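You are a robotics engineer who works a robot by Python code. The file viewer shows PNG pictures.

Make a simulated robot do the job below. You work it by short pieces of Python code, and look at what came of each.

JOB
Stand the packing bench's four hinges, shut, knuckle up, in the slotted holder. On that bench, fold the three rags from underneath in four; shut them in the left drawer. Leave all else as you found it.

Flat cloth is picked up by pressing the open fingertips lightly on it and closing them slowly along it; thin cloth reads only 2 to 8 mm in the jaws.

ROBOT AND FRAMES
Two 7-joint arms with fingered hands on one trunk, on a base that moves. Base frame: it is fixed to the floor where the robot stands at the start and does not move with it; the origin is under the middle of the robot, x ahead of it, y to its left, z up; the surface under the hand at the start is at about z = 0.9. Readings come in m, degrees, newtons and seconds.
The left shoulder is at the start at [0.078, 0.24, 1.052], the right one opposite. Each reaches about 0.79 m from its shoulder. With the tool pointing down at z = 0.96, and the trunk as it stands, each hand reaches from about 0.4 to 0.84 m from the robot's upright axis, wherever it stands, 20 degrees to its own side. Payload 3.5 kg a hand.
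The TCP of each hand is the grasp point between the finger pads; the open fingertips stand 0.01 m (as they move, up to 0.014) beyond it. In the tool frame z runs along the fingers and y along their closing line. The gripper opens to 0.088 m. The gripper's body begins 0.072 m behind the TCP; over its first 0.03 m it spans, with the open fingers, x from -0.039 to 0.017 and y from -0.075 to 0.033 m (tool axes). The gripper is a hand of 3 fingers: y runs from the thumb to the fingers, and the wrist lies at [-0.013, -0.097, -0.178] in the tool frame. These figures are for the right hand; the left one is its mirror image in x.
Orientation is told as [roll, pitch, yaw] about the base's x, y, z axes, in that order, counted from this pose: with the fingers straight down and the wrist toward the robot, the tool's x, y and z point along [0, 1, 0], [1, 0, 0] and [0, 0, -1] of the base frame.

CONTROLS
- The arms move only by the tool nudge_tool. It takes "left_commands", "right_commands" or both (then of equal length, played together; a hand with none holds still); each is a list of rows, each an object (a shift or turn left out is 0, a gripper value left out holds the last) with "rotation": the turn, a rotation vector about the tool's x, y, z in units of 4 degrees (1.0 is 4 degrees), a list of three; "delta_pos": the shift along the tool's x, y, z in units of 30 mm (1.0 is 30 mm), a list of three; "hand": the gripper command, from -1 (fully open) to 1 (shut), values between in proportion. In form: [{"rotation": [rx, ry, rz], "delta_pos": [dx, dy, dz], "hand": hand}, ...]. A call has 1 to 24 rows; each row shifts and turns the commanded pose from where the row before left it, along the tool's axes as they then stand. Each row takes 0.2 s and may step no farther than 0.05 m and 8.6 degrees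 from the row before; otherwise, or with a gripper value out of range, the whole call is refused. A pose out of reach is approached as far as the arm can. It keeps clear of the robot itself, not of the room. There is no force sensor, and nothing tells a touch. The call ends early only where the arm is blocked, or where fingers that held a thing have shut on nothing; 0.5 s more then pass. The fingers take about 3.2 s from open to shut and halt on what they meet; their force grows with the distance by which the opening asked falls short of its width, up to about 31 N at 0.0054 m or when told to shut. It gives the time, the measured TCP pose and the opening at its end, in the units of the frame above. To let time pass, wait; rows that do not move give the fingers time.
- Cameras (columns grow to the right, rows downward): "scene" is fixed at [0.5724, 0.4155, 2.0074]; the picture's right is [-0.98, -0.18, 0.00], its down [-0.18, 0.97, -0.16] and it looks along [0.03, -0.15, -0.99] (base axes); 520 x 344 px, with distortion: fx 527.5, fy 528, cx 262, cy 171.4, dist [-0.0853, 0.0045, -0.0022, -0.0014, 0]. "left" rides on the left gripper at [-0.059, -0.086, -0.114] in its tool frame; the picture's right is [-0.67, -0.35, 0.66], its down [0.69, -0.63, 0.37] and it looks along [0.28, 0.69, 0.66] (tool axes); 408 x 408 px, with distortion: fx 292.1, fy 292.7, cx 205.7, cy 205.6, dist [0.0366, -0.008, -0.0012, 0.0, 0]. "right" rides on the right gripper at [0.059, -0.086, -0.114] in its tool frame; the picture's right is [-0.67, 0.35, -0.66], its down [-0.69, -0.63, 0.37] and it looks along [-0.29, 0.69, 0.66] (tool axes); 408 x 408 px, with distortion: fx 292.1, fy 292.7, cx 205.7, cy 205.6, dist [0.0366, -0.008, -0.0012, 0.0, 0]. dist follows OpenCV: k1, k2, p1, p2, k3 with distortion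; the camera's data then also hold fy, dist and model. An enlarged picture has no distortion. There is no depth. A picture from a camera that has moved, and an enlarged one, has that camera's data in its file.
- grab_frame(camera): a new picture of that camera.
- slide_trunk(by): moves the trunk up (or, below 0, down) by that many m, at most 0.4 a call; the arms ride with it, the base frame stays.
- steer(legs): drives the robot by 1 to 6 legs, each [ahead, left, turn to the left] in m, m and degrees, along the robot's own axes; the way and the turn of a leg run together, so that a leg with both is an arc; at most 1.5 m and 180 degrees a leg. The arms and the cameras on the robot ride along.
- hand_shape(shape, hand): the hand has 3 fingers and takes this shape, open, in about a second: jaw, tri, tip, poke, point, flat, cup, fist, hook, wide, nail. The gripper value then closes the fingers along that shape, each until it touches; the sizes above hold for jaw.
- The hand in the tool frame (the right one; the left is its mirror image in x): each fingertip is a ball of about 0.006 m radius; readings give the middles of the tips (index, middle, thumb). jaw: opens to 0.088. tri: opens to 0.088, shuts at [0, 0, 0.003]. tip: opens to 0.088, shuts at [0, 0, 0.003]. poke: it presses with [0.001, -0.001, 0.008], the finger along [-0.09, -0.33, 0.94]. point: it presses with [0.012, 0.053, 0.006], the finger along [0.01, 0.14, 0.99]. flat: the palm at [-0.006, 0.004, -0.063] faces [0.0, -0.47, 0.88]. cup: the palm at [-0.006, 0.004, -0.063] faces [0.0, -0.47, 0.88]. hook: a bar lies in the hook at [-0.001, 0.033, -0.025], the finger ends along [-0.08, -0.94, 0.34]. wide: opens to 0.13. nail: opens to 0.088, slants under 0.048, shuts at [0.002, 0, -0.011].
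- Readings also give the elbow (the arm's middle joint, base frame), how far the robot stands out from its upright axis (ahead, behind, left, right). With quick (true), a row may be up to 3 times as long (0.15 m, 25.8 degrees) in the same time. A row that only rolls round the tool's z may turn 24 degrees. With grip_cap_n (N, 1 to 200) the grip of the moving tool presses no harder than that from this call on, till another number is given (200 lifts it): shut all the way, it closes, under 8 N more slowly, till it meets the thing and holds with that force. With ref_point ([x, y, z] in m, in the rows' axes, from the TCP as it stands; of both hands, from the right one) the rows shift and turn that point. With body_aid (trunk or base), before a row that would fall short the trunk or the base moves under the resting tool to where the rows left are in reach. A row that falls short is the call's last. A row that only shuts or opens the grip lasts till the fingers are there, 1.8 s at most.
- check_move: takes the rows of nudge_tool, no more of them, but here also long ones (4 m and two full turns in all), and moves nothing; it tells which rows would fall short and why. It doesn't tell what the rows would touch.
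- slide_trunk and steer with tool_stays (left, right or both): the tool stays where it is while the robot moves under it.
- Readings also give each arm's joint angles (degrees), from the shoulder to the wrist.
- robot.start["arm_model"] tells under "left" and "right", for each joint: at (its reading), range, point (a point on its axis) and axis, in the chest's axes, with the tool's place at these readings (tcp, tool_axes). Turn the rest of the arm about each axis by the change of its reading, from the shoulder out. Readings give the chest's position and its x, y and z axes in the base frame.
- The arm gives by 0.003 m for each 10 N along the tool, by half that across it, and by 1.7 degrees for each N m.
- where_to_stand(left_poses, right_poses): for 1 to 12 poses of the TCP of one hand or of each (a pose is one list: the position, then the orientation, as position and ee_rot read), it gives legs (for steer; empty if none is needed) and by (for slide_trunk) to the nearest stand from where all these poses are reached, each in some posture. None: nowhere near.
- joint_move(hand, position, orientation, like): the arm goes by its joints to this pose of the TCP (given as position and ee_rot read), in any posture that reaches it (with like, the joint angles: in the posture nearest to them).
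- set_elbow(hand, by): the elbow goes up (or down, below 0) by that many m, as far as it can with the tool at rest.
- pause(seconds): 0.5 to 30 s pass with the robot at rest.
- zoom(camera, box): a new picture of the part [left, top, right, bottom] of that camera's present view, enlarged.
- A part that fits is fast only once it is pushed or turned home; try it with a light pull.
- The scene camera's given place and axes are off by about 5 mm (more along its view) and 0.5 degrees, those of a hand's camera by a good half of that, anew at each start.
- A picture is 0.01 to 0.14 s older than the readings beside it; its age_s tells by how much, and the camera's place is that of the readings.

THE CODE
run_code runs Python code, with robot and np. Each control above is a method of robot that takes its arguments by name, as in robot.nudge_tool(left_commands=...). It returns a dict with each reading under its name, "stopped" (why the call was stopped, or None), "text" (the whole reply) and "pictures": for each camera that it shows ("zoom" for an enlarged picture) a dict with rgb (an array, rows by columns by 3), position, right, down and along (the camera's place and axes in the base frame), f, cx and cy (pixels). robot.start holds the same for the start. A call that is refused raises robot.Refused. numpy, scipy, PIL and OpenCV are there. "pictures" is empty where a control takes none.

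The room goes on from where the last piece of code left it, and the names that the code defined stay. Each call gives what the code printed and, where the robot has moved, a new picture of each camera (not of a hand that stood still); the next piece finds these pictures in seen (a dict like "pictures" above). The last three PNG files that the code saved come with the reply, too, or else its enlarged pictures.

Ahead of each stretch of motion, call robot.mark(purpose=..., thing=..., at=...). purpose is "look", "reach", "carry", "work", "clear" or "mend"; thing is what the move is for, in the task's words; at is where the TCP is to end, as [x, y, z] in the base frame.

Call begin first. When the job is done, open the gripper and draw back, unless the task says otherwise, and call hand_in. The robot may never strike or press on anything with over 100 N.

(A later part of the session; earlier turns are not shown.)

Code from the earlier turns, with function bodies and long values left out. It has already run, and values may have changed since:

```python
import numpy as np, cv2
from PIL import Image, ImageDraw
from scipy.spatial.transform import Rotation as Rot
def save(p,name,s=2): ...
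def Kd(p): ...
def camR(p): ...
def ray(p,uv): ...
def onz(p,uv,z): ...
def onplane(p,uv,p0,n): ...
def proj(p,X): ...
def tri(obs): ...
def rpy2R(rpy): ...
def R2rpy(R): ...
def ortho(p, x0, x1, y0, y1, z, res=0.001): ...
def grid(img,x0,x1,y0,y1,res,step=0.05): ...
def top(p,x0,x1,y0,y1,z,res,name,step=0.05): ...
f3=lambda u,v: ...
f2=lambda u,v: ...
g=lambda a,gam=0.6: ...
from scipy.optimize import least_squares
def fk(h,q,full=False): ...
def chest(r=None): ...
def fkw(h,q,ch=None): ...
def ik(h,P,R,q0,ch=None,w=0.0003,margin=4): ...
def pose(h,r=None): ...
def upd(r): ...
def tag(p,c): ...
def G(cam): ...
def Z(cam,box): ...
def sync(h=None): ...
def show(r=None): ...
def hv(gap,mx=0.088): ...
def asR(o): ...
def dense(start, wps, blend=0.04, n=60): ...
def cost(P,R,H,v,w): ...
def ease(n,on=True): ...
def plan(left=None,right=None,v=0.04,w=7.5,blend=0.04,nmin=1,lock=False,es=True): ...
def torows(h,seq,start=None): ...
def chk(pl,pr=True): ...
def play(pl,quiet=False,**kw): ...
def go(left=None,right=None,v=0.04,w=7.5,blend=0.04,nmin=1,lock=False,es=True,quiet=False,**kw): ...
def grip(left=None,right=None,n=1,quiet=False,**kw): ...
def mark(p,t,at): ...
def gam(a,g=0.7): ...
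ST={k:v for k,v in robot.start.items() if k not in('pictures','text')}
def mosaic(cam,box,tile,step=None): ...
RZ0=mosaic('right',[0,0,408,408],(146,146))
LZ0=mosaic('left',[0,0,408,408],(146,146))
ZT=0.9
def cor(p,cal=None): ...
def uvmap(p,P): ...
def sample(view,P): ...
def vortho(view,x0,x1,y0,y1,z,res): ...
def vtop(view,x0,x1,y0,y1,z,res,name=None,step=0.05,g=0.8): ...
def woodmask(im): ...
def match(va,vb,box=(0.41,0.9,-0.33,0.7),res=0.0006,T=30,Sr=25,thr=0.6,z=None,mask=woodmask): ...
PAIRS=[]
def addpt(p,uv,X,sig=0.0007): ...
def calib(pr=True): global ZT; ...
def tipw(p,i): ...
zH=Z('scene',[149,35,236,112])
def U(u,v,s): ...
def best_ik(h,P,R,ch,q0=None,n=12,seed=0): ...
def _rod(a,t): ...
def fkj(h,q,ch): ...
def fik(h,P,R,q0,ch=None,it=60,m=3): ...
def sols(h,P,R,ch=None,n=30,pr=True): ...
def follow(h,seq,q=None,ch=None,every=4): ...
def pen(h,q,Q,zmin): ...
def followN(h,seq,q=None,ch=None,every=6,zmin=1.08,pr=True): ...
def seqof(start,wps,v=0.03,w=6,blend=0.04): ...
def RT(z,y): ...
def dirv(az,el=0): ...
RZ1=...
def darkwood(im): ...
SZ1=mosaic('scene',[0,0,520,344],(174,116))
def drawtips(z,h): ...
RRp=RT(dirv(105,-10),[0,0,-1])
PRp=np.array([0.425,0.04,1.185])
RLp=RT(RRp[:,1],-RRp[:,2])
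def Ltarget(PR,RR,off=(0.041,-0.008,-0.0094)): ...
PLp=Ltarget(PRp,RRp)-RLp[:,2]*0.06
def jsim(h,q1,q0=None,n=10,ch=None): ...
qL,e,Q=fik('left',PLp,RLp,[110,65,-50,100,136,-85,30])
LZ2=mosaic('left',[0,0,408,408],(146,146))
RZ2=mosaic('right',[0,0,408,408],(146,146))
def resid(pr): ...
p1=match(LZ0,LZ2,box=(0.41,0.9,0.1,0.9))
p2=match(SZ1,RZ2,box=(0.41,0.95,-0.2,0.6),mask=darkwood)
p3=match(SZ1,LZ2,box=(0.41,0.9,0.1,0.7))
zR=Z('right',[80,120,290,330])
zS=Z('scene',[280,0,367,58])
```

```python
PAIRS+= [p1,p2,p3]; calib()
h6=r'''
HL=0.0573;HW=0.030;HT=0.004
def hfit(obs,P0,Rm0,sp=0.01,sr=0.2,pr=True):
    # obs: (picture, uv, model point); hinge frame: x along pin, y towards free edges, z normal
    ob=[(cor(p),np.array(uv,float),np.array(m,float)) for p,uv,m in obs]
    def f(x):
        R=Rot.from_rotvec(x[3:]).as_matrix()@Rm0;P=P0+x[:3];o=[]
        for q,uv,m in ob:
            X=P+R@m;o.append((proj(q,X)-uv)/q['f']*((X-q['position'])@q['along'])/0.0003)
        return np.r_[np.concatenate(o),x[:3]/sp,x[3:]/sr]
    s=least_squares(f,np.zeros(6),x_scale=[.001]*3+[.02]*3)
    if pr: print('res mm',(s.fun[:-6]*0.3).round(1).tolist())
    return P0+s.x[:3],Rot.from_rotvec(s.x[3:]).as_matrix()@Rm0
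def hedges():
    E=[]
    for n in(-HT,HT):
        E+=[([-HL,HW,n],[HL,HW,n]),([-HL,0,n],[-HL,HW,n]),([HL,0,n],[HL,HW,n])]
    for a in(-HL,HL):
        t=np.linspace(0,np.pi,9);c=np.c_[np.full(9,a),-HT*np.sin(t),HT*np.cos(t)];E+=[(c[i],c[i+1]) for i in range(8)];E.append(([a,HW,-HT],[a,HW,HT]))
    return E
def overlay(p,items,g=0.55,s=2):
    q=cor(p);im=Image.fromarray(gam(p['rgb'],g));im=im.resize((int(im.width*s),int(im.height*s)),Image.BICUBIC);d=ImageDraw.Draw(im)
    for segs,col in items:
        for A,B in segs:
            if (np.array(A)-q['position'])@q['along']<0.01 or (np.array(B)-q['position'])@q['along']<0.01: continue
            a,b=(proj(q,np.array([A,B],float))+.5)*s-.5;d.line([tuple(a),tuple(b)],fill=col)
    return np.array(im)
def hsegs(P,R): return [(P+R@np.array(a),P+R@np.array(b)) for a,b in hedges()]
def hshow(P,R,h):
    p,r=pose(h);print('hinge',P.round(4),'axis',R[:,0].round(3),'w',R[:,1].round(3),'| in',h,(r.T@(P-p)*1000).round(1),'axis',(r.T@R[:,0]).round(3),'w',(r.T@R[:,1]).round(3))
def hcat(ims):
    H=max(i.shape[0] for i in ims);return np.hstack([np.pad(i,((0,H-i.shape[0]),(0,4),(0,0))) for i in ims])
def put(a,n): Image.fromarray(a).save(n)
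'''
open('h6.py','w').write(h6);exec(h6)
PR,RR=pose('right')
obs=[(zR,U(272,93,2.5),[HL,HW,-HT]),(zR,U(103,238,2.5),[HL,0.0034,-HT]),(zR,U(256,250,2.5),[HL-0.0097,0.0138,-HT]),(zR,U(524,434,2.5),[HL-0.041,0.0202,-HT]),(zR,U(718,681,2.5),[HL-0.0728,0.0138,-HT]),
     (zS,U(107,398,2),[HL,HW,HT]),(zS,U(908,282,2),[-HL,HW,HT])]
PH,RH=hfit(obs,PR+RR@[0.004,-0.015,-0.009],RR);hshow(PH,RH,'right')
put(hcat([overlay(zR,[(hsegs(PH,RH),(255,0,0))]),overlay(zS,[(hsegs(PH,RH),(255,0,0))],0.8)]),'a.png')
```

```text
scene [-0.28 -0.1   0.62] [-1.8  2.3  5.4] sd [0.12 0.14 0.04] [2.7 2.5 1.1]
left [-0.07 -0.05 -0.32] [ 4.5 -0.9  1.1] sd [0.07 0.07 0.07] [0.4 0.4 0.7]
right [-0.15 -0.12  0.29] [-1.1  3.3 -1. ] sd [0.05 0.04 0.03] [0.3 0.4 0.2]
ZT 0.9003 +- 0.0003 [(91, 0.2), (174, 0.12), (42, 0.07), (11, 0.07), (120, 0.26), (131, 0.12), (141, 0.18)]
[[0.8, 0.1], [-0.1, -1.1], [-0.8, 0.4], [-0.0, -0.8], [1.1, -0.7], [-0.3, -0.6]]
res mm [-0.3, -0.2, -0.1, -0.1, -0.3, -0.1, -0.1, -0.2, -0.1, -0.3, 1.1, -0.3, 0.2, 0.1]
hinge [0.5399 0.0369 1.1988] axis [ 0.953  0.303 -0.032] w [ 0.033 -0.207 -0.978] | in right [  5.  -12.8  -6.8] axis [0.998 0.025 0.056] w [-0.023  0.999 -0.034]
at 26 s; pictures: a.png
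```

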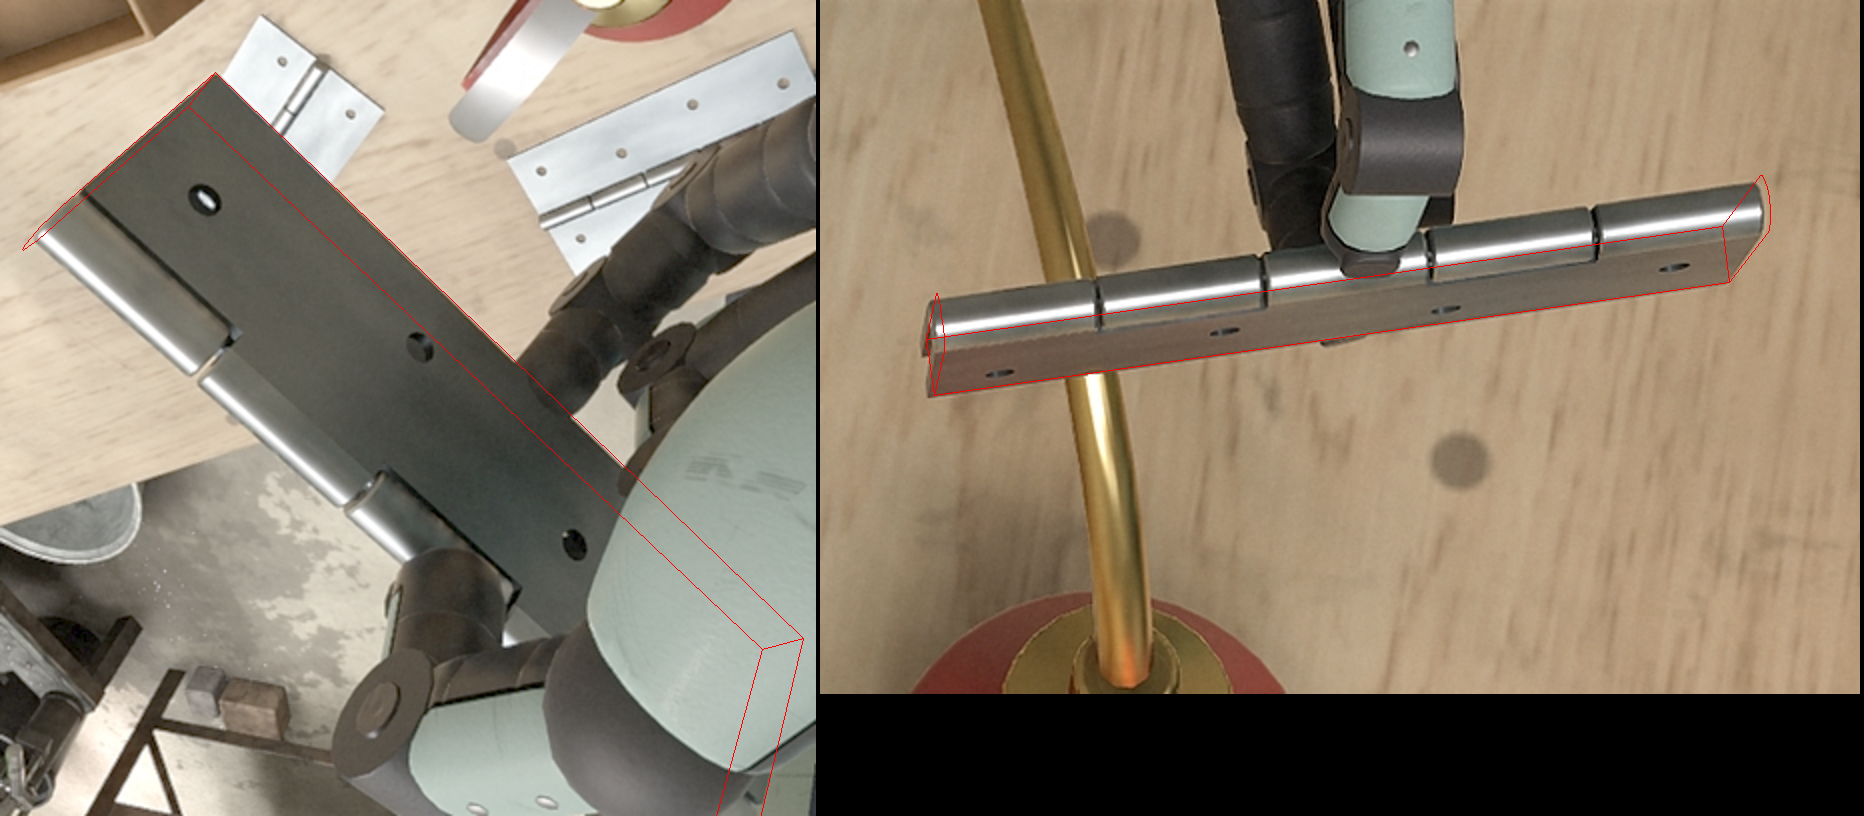

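```python
HT=0.0035;HL=0.0575
def Lgrip(PH,RH,a=0.036,w=0.0045):
    RL=np.array([RH[:,0],-RH[:,2],RH[:,1]]).T
    return PH+RH@np.array([a,w,0]),RL
PLg,RLg=Lgrip(PH,RH);PLp=PLg-RLg[:,2]*0.055
qL,e,Q=fik('left',PLp,RLg,[115,65,-50,100,140,-90,30]);print(qL.round(0),e,R2rpy(RLg).round(1));jsim('left',qL,n=8)
mark('reach','first shut hinge',PLp)
r=upd(robot.joint_move(hand='left',position=PLp.tolist(),orientation=R2rpy(RLg).tolist(),like=qL.tolist()));sync('left');show()
```

```text
[122.  62. -48.  87. 151. -96.  27.] 5.690238480656459e-06 [ -1.9 -12.  -72. ]
   0.0 tcp [0.48 0.42 1.  ] z [ 0. -0. -1.] wr [0.38 0.44 1.18] elb [0.15 0.54 1.05] cam [0.39 0.36 1.12]
   0.1 tcp [0.51 0.4  1.01] z [ 0.  -0.2 -1. ] wr [0.41 0.45 1.17] elb [0.19 0.54 1.01] cam [0.41 0.37 1.12]
   0.2 tcp [0.54 0.37 1.02] z [ 0.  -0.3 -0.9] wr [0.45 0.46 1.17] elb [0.24 0.53 0.99] cam [0.44 0.37 1.13]
   0.4 tcp [0.57 0.32 1.04] z [ 0.  -0.4 -0.9] wr [0.49 0.44 1.18] elb [0.29 0.52 0.98] cam [0.47 0.35 1.15]
   0.5 tcp [0.6  0.26 1.07] z [-0.  -0.5 -0.9] wr [0.53 0.41 1.2 ] elb [0.35 0.5  1.  ] cam [0.5  0.32 1.17]
   0.6 tcp [0.61 0.21 1.11] z [-0.1 -0.4 -0.9] wr [0.56 0.36 1.24] elb [0.4  0.47 1.03] cam [0.51 0.28 1.21]
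   0.8 tcp [0.61 0.15 1.16] z [-0.1 -0.4 -0.9] wr [0.58 0.3  1.29] elb [0.44 0.44 1.08] cam [0.52 0.24 1.25]
   0.9 tcp [0.59 0.1  1.2 ] z [-0.  -0.3 -1. ] wr [0.57 0.24 1.34] elb [0.45 0.41 1.14] cam [0.51 0.19 1.3 ]
   1.0 tcp [0.57 0.06 1.25] z [ 0.  -0.2 -1. ] wr [0.55 0.19 1.4 ] elb [0.45 0.38 1.21] cam [0.49 0.14 1.34]
t 30.0 stopped: None base [0.1126, 0.0036, 0.1] trunk [-0.141, 0.314]
  left [0.5726, 0.0579, 1.2469] [-2.0, -12.1, -71.9] gap 0.0876 jaw q [123.3, 62.4, -48.6, 87.1, 151.8, -95.6, 27.2] elb [0.443, 0.379, 1.213] | off mm [0. 0. 0.] deg 0.0
  right [0.5345, 0.0389, 1.1847] [0.8, 79.9, -74.5] gap 0.0267 nail q [121.6, 58.5, -61.2, 97.4, -66.5, 87.1, -55.5] elb [0.459, -0.363, 1.2] | off mm [ 0.6 -1.  -0.3] deg 0.0
at 30 s; pictures: scene, left
```

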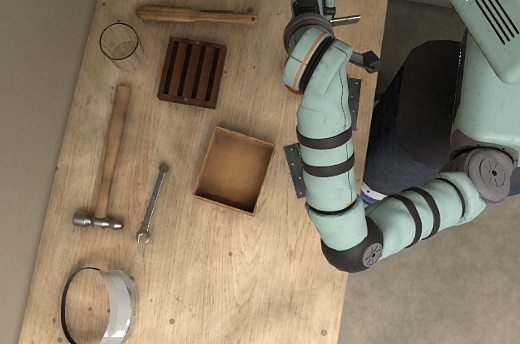

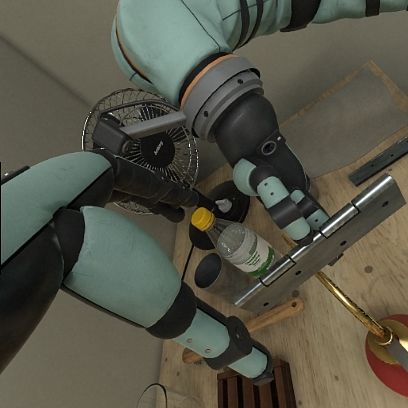

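```python
inR=(zR['R'].T@(PH-zR['tcp']),zR['R'].T@RH)
PR,RR=pose('right');PH,RH=PR+RR@inR[0],RR@inR[1]
zL=Z('left',[218,145,408,335]);zR2=Z('right',[80,120,290,330])
put(hcat([overlay(zL,[(hsegs(PH,RH),(255,0,0))],s=2.4),overlay(zR2,[(hsegs(PH,RH),(255,0,0))],s=2)]),'a.png');save(gam(G('right')['rgb']),'b.png',2)
PLg,RLg=Lgrip(PH,RH)
pl=plan(left=[(PLg-RLg[:,2]*0.025,RLg,hv(0.03)),(PLg,RLg,hv(0.026))],v=0.012);r=chk(pl)
```

```text
every row is in reach
left fingertips at the last pose, as now bent (base frame): [[0.585, -0.001, 1.201], [0.599, 0.002, 1.2], [0.56, 0.093, 1.182]]
at 30 s; pictures: scene, a.png, b.png
```

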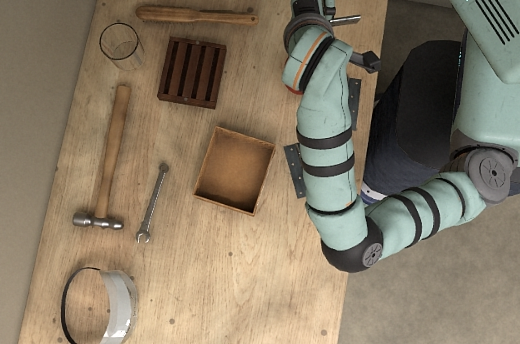

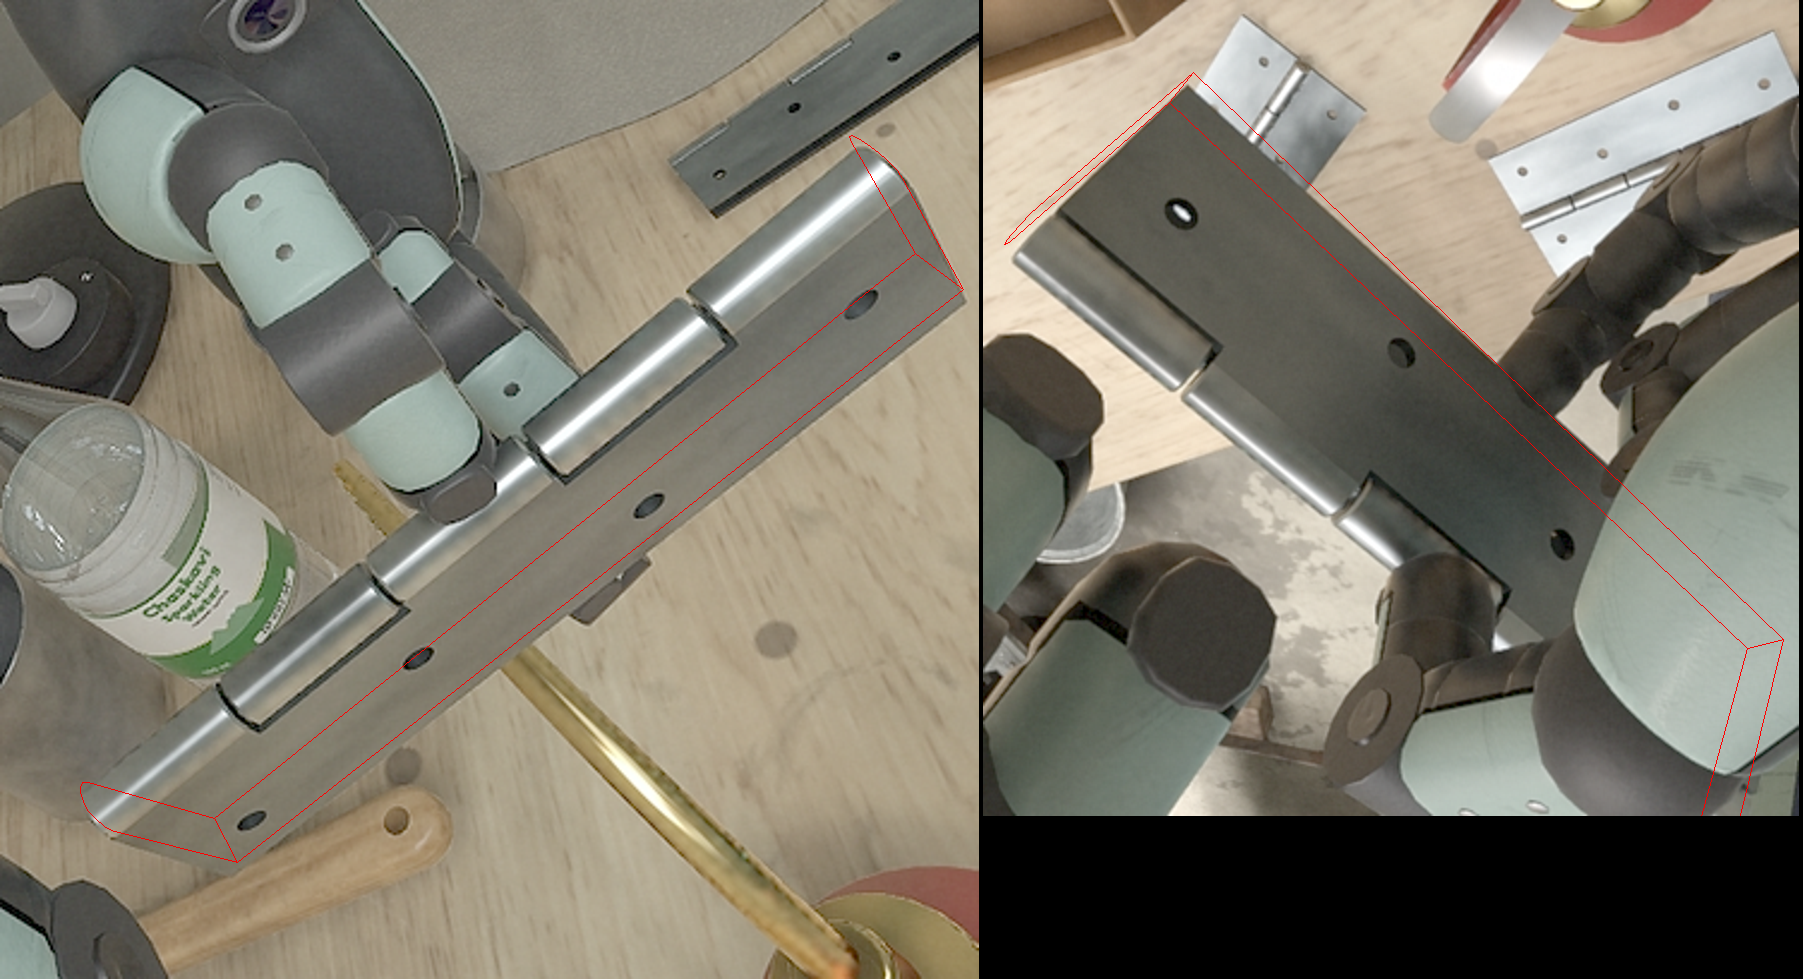

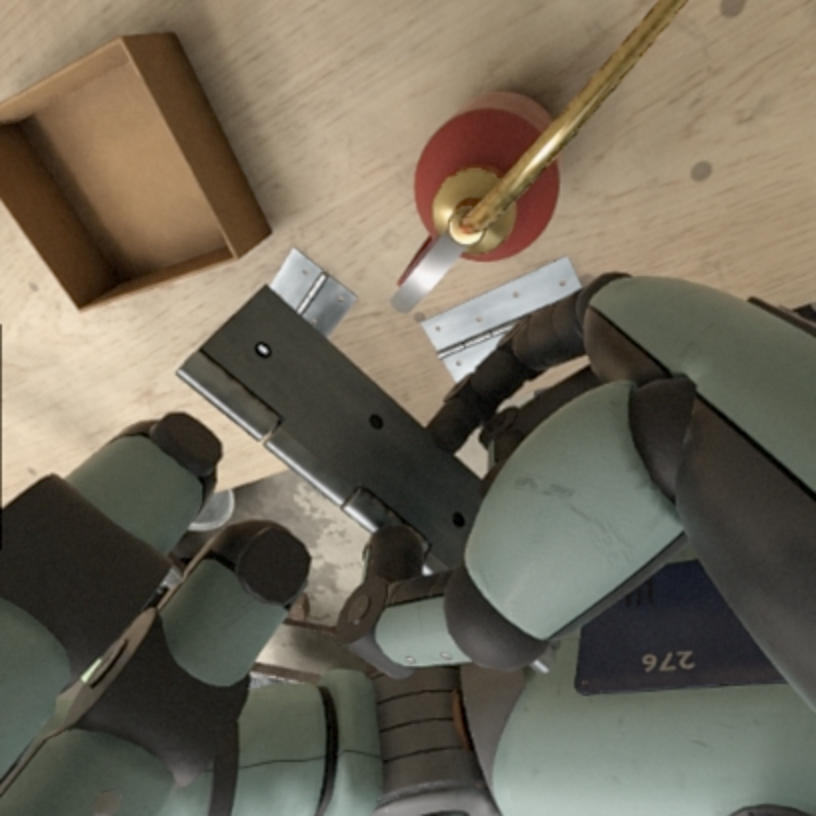

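```python
A_=[HL-0.0100,HL-0.0417,-HL+0.0417,-HL+0.0100];W1,W2=0.0138,0.0202
obs=[(zR2,U(204,86,2),[HL,HW,-HT]),(zR2,U(75,211,2),[HL,0.0034,-HT]),(zR2,U(198,214,2),[A_[0],W1,-HT]),(zR2,U(418,352,2),[A_[1],W2,-HT]),(zR2,U(578,544,2),[A_[2],W1,-HT]),
     (zL,U(966,300,2.4),[-HL,HW,HT]),(zL,U(251,820,2.4),[A_[0],W2,HT]),(zL,U(418,657,2.4),[A_[1],W1,HT]),(zL,U(649,506,2.4),[A_[2],W2,HT]),(zL,U(861,304,2.4),[A_[3],W1,HT])]
PH,RH=hfit(obs,PH,RH);hshow(PH,RH,'right')
put(hcat([overlay(zL,[(hsegs(PH,RH),(255,0,0))],s=2.4),overlay(zR2,[(hsegs(PH,RH),(255,0,0))],s=2)]),'a.png')
```

```text
res mm [-0.6, -0.4, -0.5, -0.6, -0.6, -0.2, -0.4, -0.1, -0.6, -0.5, 0.2, -0.1, 0.7, -0.9, 0.7, -0.7, 0.2, -0.5, 0.3, -0.3]
hinge [0.5395 0.0359 1.1977] axis [ 0.948  0.319 -0.   ] w [ 0.064 -0.19  -0.98 ] | in right [  4.1 -12.1  -6.4] axis [ 0.998 -0.009  0.068] w [ 0.011  1.    -0.025]
at 30 s; pictures: a.png
```

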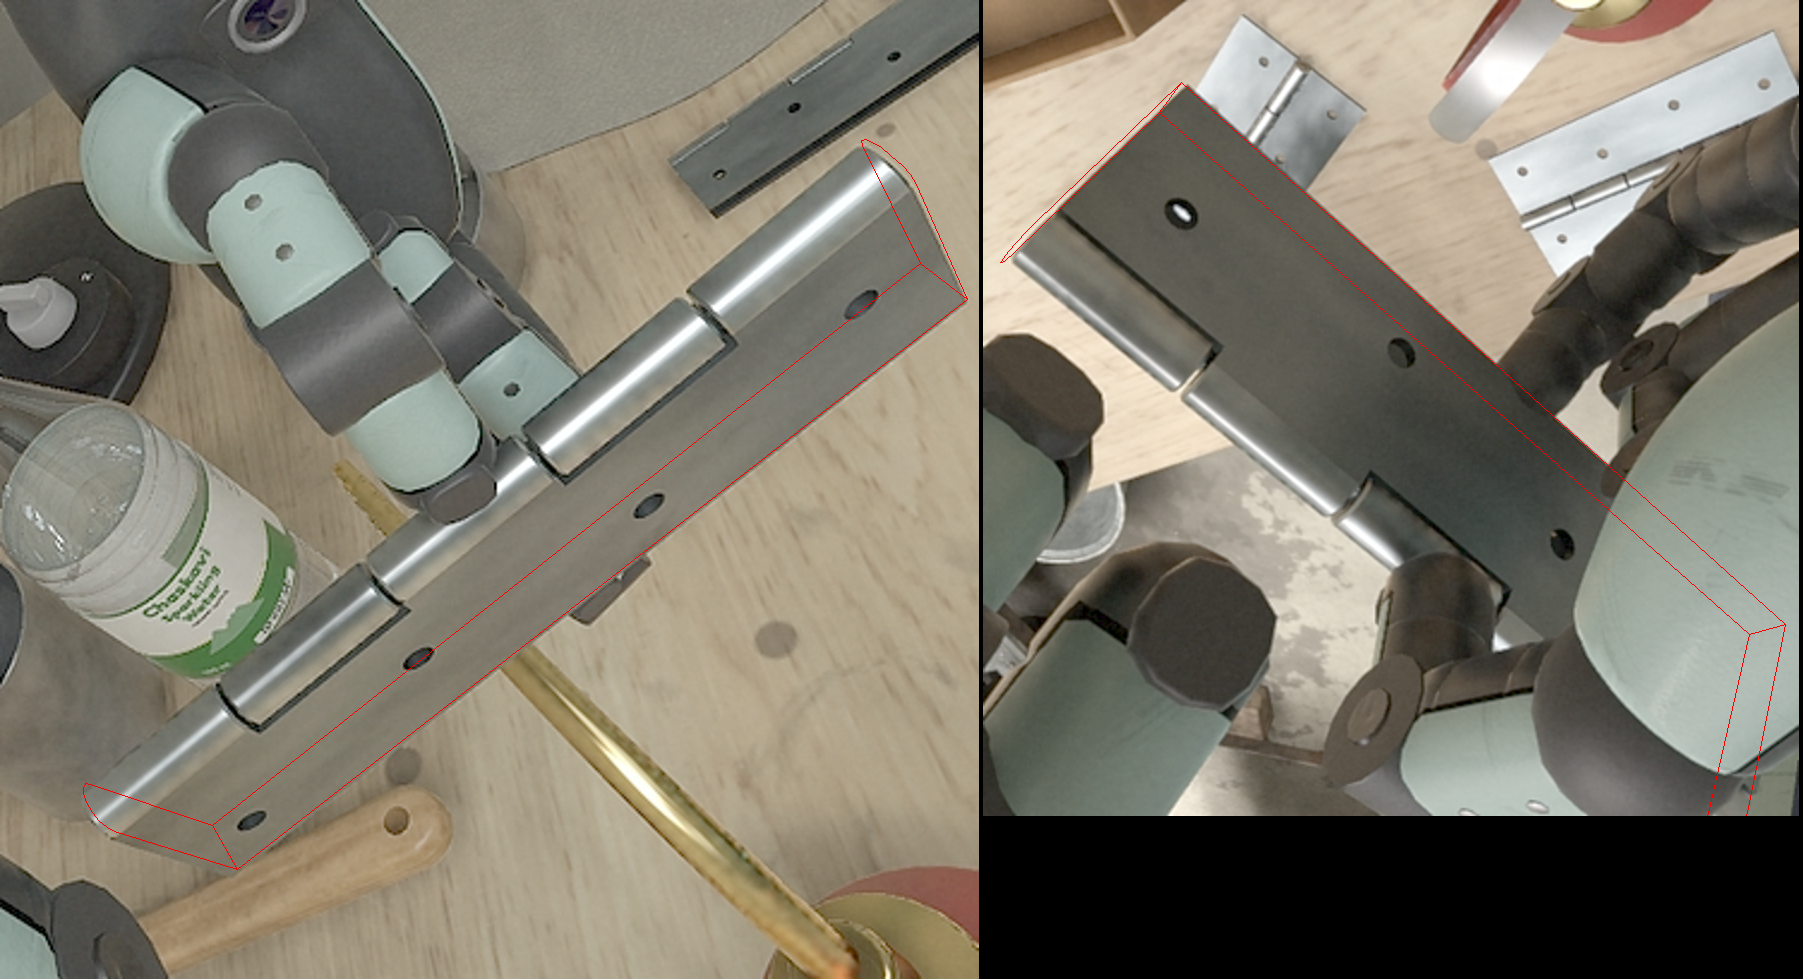

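```python
def cost(P,R,H,v,w):
    dp=np.linalg.norm(np.diff(P,axis=0),axis=1)/v
    dr=np.degrees((R[:-1].inv()*R[1:]).magnitude())/w
    dh=np.abs(np.diff(H))/0.15
    return np.r_[0,np.cumsum(np.maximum(np.maximum(dp,dr),dh)+1e-9)]
PLg,RLg=Lgrip(PH,RH,a=0.034)
mark('reach','first shut hinge',PLg)
go(left=[(PLg-RLg[:,2]*0.02,RLg,hv(0.032)),(PLg,RLg,hv(0.022))],v=0.012);print(ST['left_fingertips'])
save(gam(G('right')['rgb']),'b.png',2);save(gam(G('left')['rgb']),'a.png',2)
```

```text
t 32.9 stopped: None base [0.1126, 0.0036, 0.1] trunk [-0.141, 0.314]
  left [0.5713, 0.0464, 1.1925] [0.0, -11.4, -71.3] gap 0.023 jaw q [116.8, 64.1, -48.2, 98.6, 142.8, -87.3, 27.8] elb [0.447, 0.393, 1.188] | off mm [-0.7  0.5 -0.8] deg 0.2
  right [0.5345, 0.039, 1.1847] [0.8, 79.9, -74.5] gap 0.0267 nail q [121.6, 58.5, -61.2, 97.4, -66.5, 87.1, -55.5] elb [0.459, -0.363, 1.2] | off mm [ 0.6 -0.9 -0.3] deg 0.0
[[-0.0052, 0.0115, 0.0025], [0.0093, 0.014, 0.0019], [-0.0015, -0.013, 0.0012]]
at 33 s; pictures: scene, left, b.png, a.png
```

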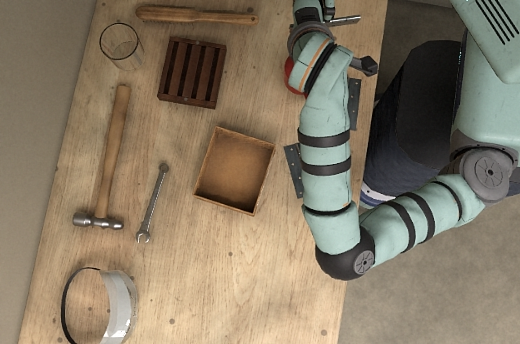

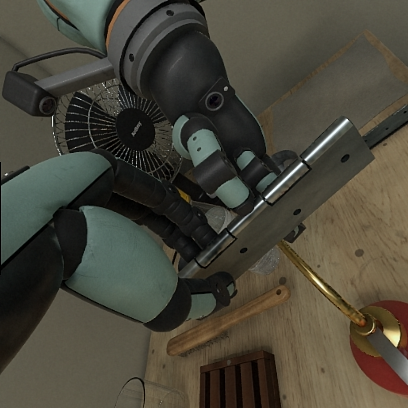

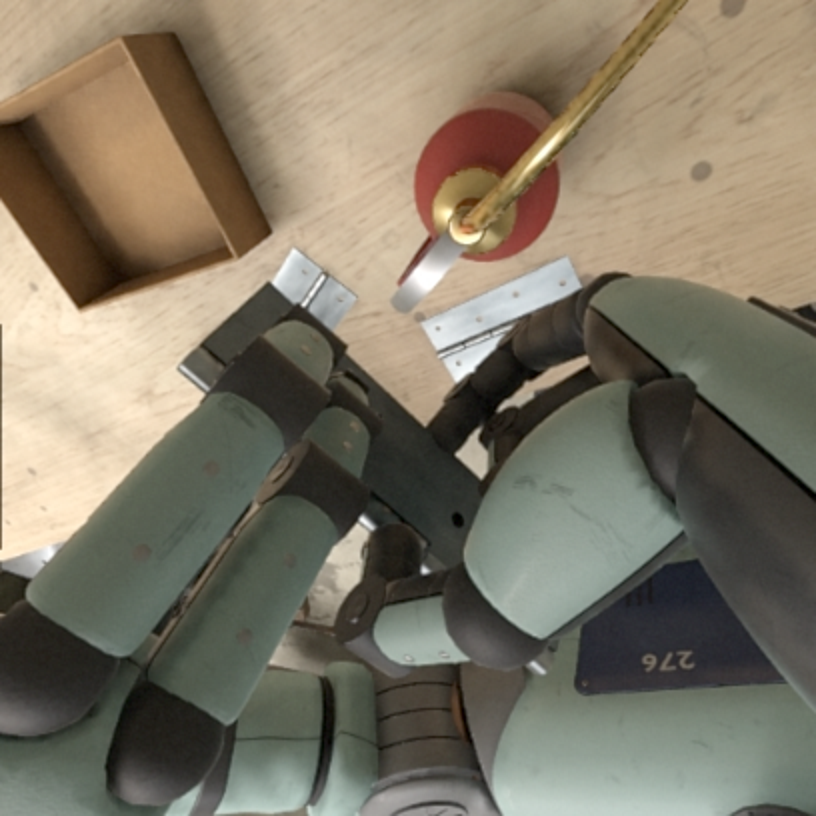

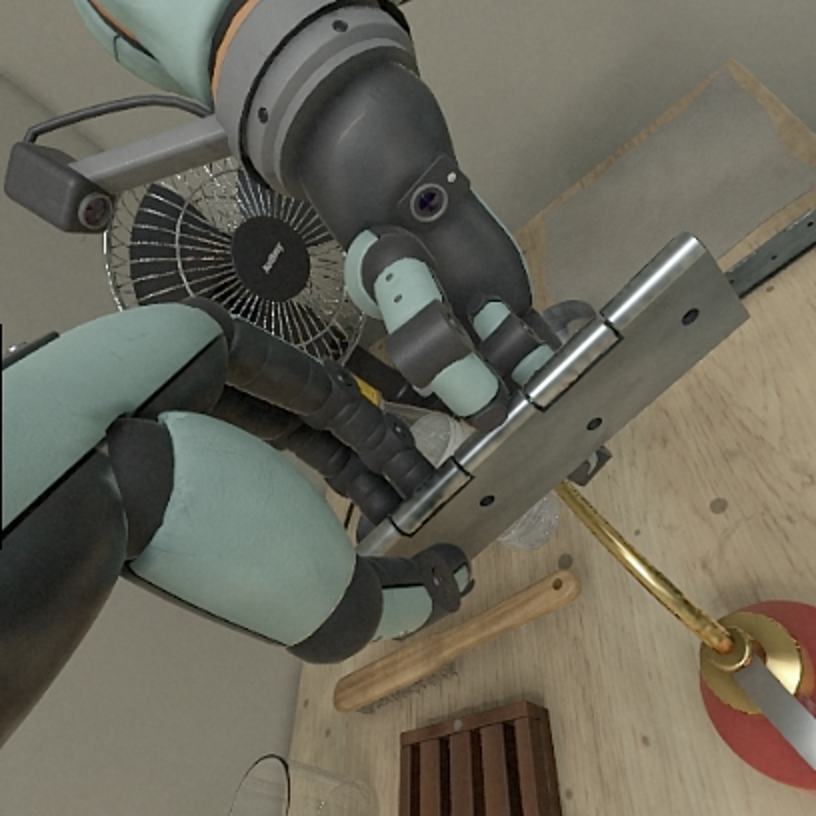

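```python
grip(left=1.0,grip_cap_n=200);print(ST['left_fingertips'],ST['right_fingertips'])
La=G('left');save(gam(La['rgb']),'a.png',2)
```

```text
t 34.4 stopped: None base [0.1126, 0.0036, 0.1] trunk [-0.141, 0.314]
  left [0.5713, 0.0463, 1.1928] [0.0, -11.4, -71.4] gap 0.0014 jaw q [116.8, 64.1, -48.1, 98.5, 142.9, -87.3, 27.8] elb [0.447, 0.393, 1.188] | off mm [-0.7  0.4 -0.5] deg 0.2
  right [0.5347, 0.0389, 1.1849] [1.0, 79.9, -74.3] gap 0.0267 nail q [121.6, 58.6, -61.2, 97.4, -66.5, 87.1, -55.5] elb [0.459, -0.363, 1.2] | off mm [ 0.8 -1.  -0.1] deg 0.0
[[-0.0044, 0.0053, 0.003], [0.0112, 0.0054, 0.0033], [-0.0003, -0.0072, 0.002]] [[0.0021, 0.0197, -0.0098], [-0.0082, -0.0026, -0.0487], [0.0005, -0.0201, -0.0112]]
at 34 s; pictures: scene, left, a.png
```

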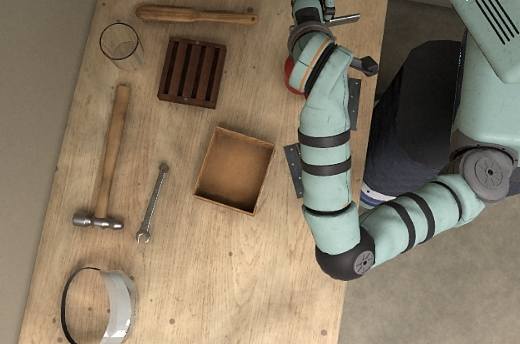

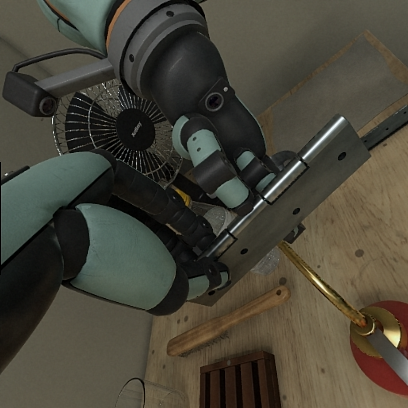

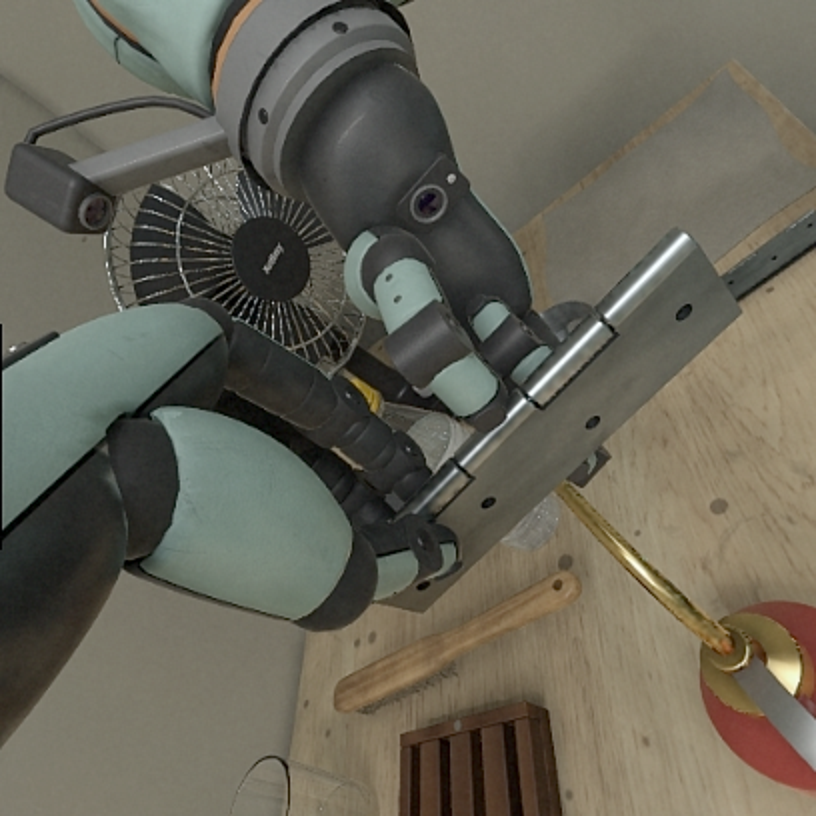

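```python
zL=Z('left',[165,215,265,315]);zR2=Z('right',[80,130,220,270]);zS=Z('scene',[280,0,367,58])
put(hcat([cv2.resize(drawtips(zL,'left'),None,fx=2,fy=2),cv2.resize(drawtips(zR2,'left'),None,fx=2,fy=2)]),'a.png')
PL,RL=pose('left')
for t in ST['left_fingertips']: print((RH.T@(PL+RL@np.array(t)-PH)*1000).round(1))
```

```text
[29.1  7.9 -4.6]
[44.7  8.2 -4.7]
[33.2  6.9  7.9]
at 34 s; pictures: a.png
```

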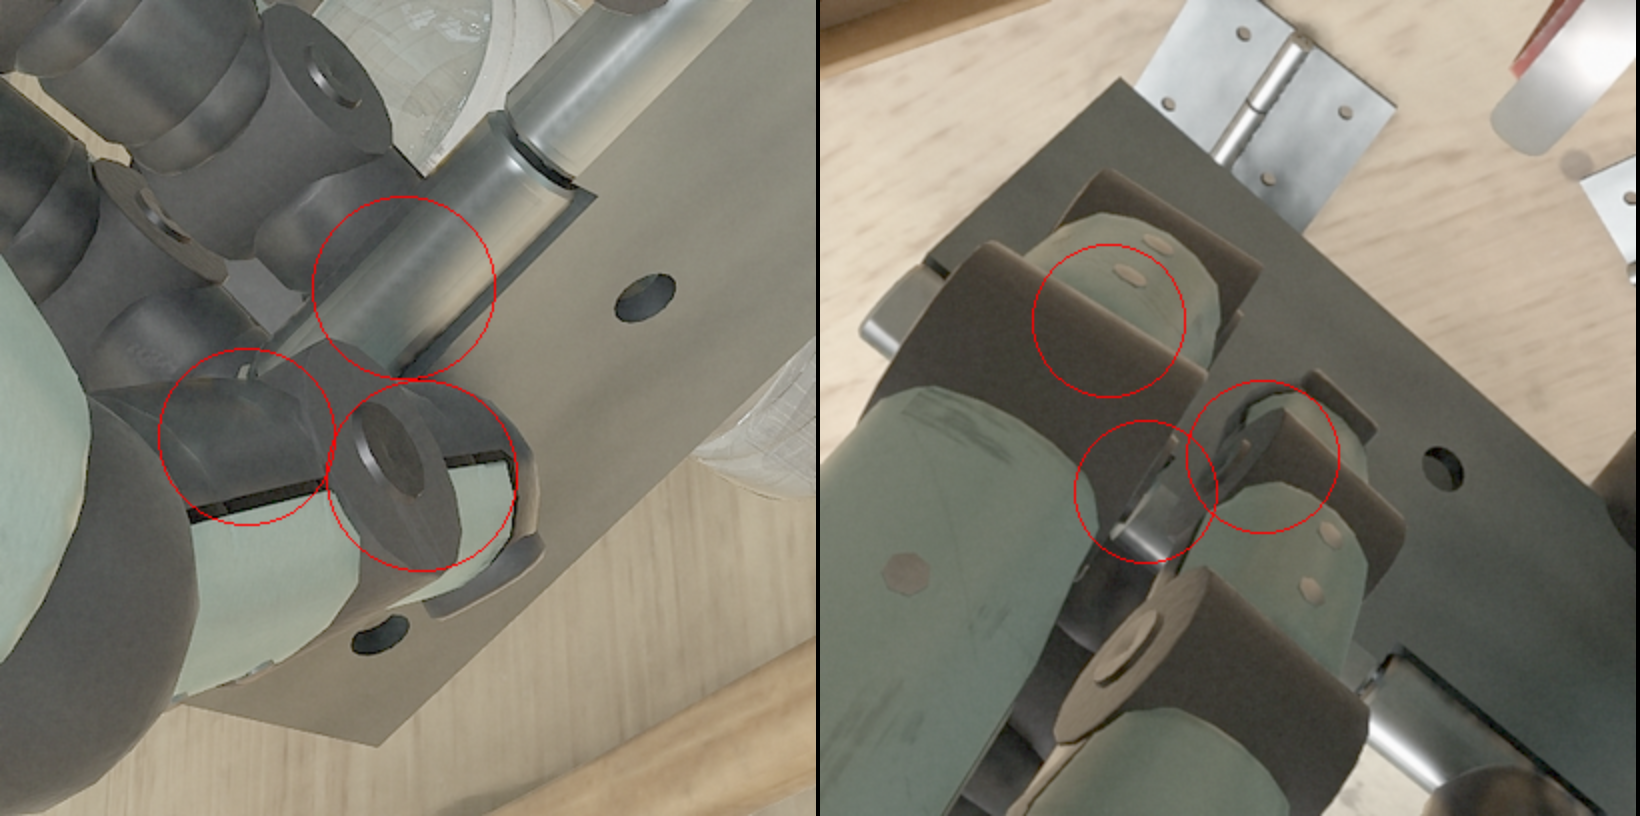

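```python
mark('clear','first shut hinge',pose('right')[0])
grip(right=hv(0.044));print(ST['left_fingertips'],ST['right_fingertips'])
Lb=G('left');put(hcat([gam(La['rgb']),gam(Lb['rgb'])]),'a.png');save(np.array(Image.open('a.png')),'a.png',2)
```

```text
t 35.6 stopped: None base [0.1126, 0.0036, 0.1] trunk [-0.141, 0.314]
  left [0.5715, 0.0463, 1.1926] [0.0, -11.4, -71.3] gap 0.0012 jaw q [116.9, 64.1, -48.2, 98.6, 142.8, -87.3, 27.8] elb [0.447, 0.393, 1.188] | off mm [-0.5  0.4 -0.7] deg 0.2
  right [0.5345, 0.039, 1.1849] [0.8, 79.9, -74.5] gap 0.0449 nail q [121.7, 58.5, -61.2, 97.3, -66.6, 87.2, -55.5] elb [0.459, -0.363, 1.2] | off mm [ 0.6 -0.9 -0.1] deg 0.0
[[-0.0044, 0.0053, 0.003], [0.0112, 0.0054, 0.0033], [-0.0003, -0.0072, 0.002]] [[-0.0004, 0.029, -0.0114], [-0.0083, -0.0026, -0.0414], [0.0003, -0.0294, -0.0113]]
at 36 s; pictures: scene, right, a.png
```

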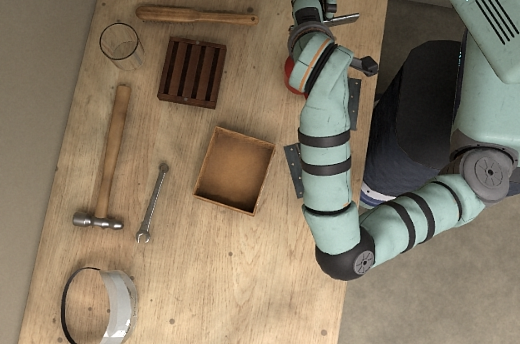

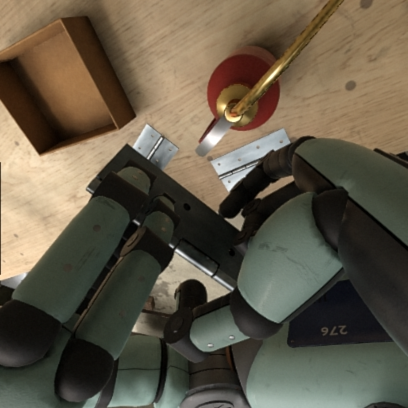

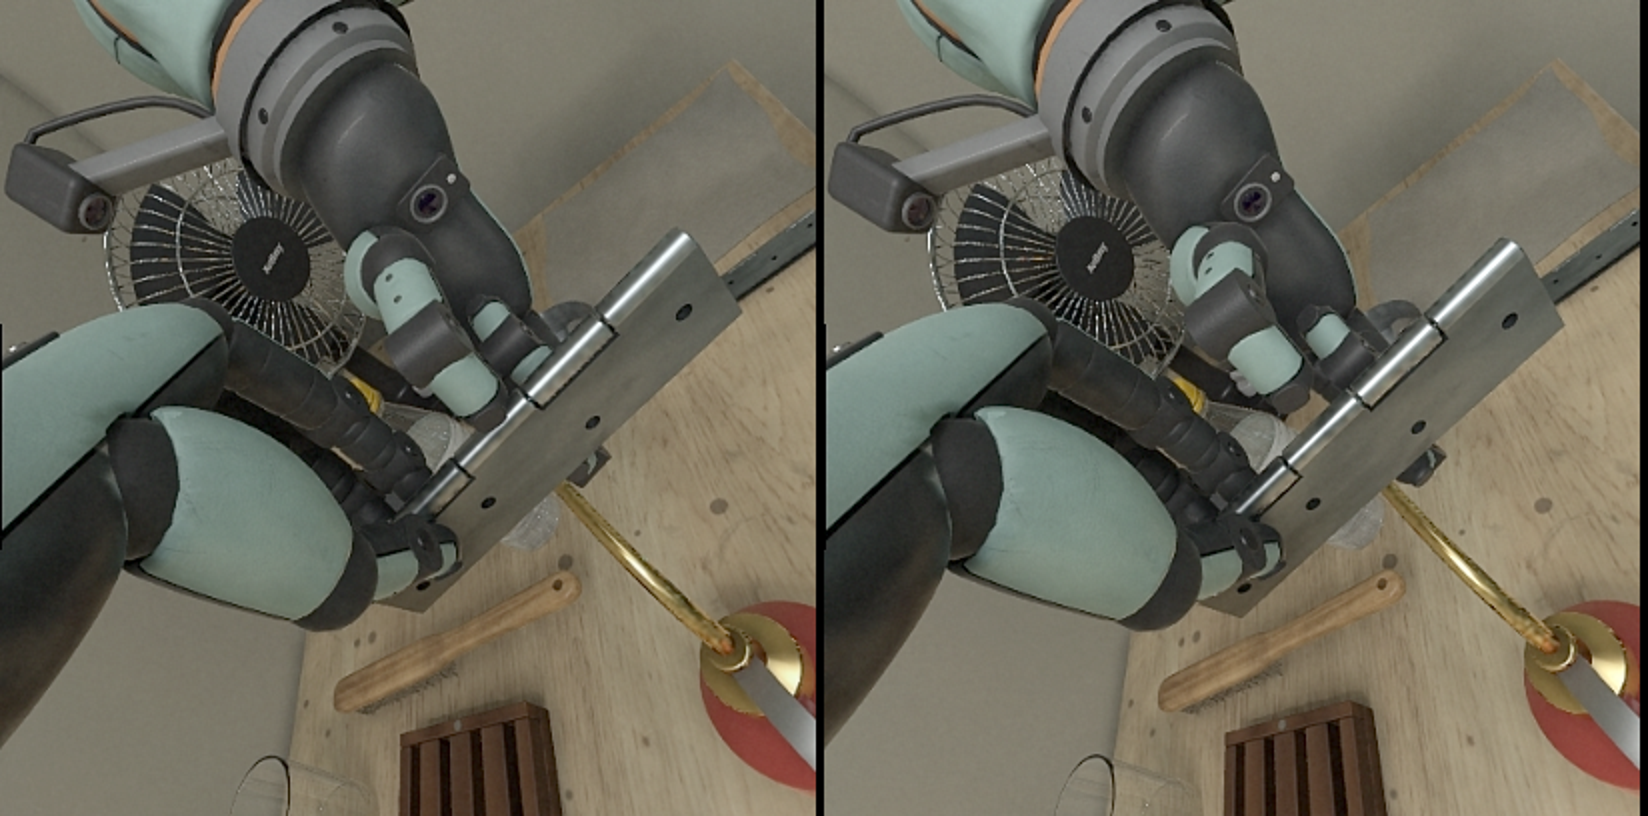

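```python
LZ3=mosaic('left',[140,200,408,408],(110,110))
p4=match(SZ1,LZ3,box=(0.5,1.0,-0.2,0.3),mask=darkwood,T=24);print(resid(p4));PAIRS.append(p4);calib()
a=vtop(zH,0.72,0.865,-0.01,0.145,0.9268,0.0002,step=0.01,g=0.5);b=vtop(LZ3,0.72,0.865,-0.01,0.145,0.9268,0.0002,step=0.01,g=0.5)
put(hcat([a,b]),'a.png')
a=vtop(RZ1,0.42,0.57,-0.33,-0.23,ZT+0.007,0.0002,step=0.01);b=vtop(LZ2 and zL if False else RZ0,0.42,0.57,-0.33,-0.23,ZT+0.007,0.0002,step=0.01)
put(hcat([a,b]),'b.png')
zL=Z('left',[180,105,385,310]);zR2=Z('right',[80,130,290,340]);save(hcat([gam(zL['rgb'],.6),gam(zR2['rgb'],.6)]),'c.png',2.2)
```

```text
(65, array([-1.4 , -0.08]), array([0.11, 0.13]))
scene [-0.25 -0.08  0.59] [-1.9  2.5  6.8] sd [0.11 0.12 0.04] [2.4 2.3 0.9]
left [-0.02  0.03 -0.43] [ 4.4 -1.   0.7] sd [0.06 0.05 0.04] [0.4 0.4 0.3]
right [-0.18 -0.09  0.29] [-1.1  3.1 -0.9] sd [0.05 0.03 0.03] [0.3 0.4 0.2]
ZT 0.9006 +- 0.0003 [(91, 0.21), (174, 0.14), (42, 0.05), (11, 0.13), (120, 0.26), (131, 0.13), (141, 0.2), (65, 0.15)]
[[0.6, 0.3], [-0.2, -0.9], [-1.1, 0.7], [-0.3, -0.6], [1.1, -0.5], [-0.2, -0.3]]
at 36 s; pictures: a.png, b.png, c.png
```

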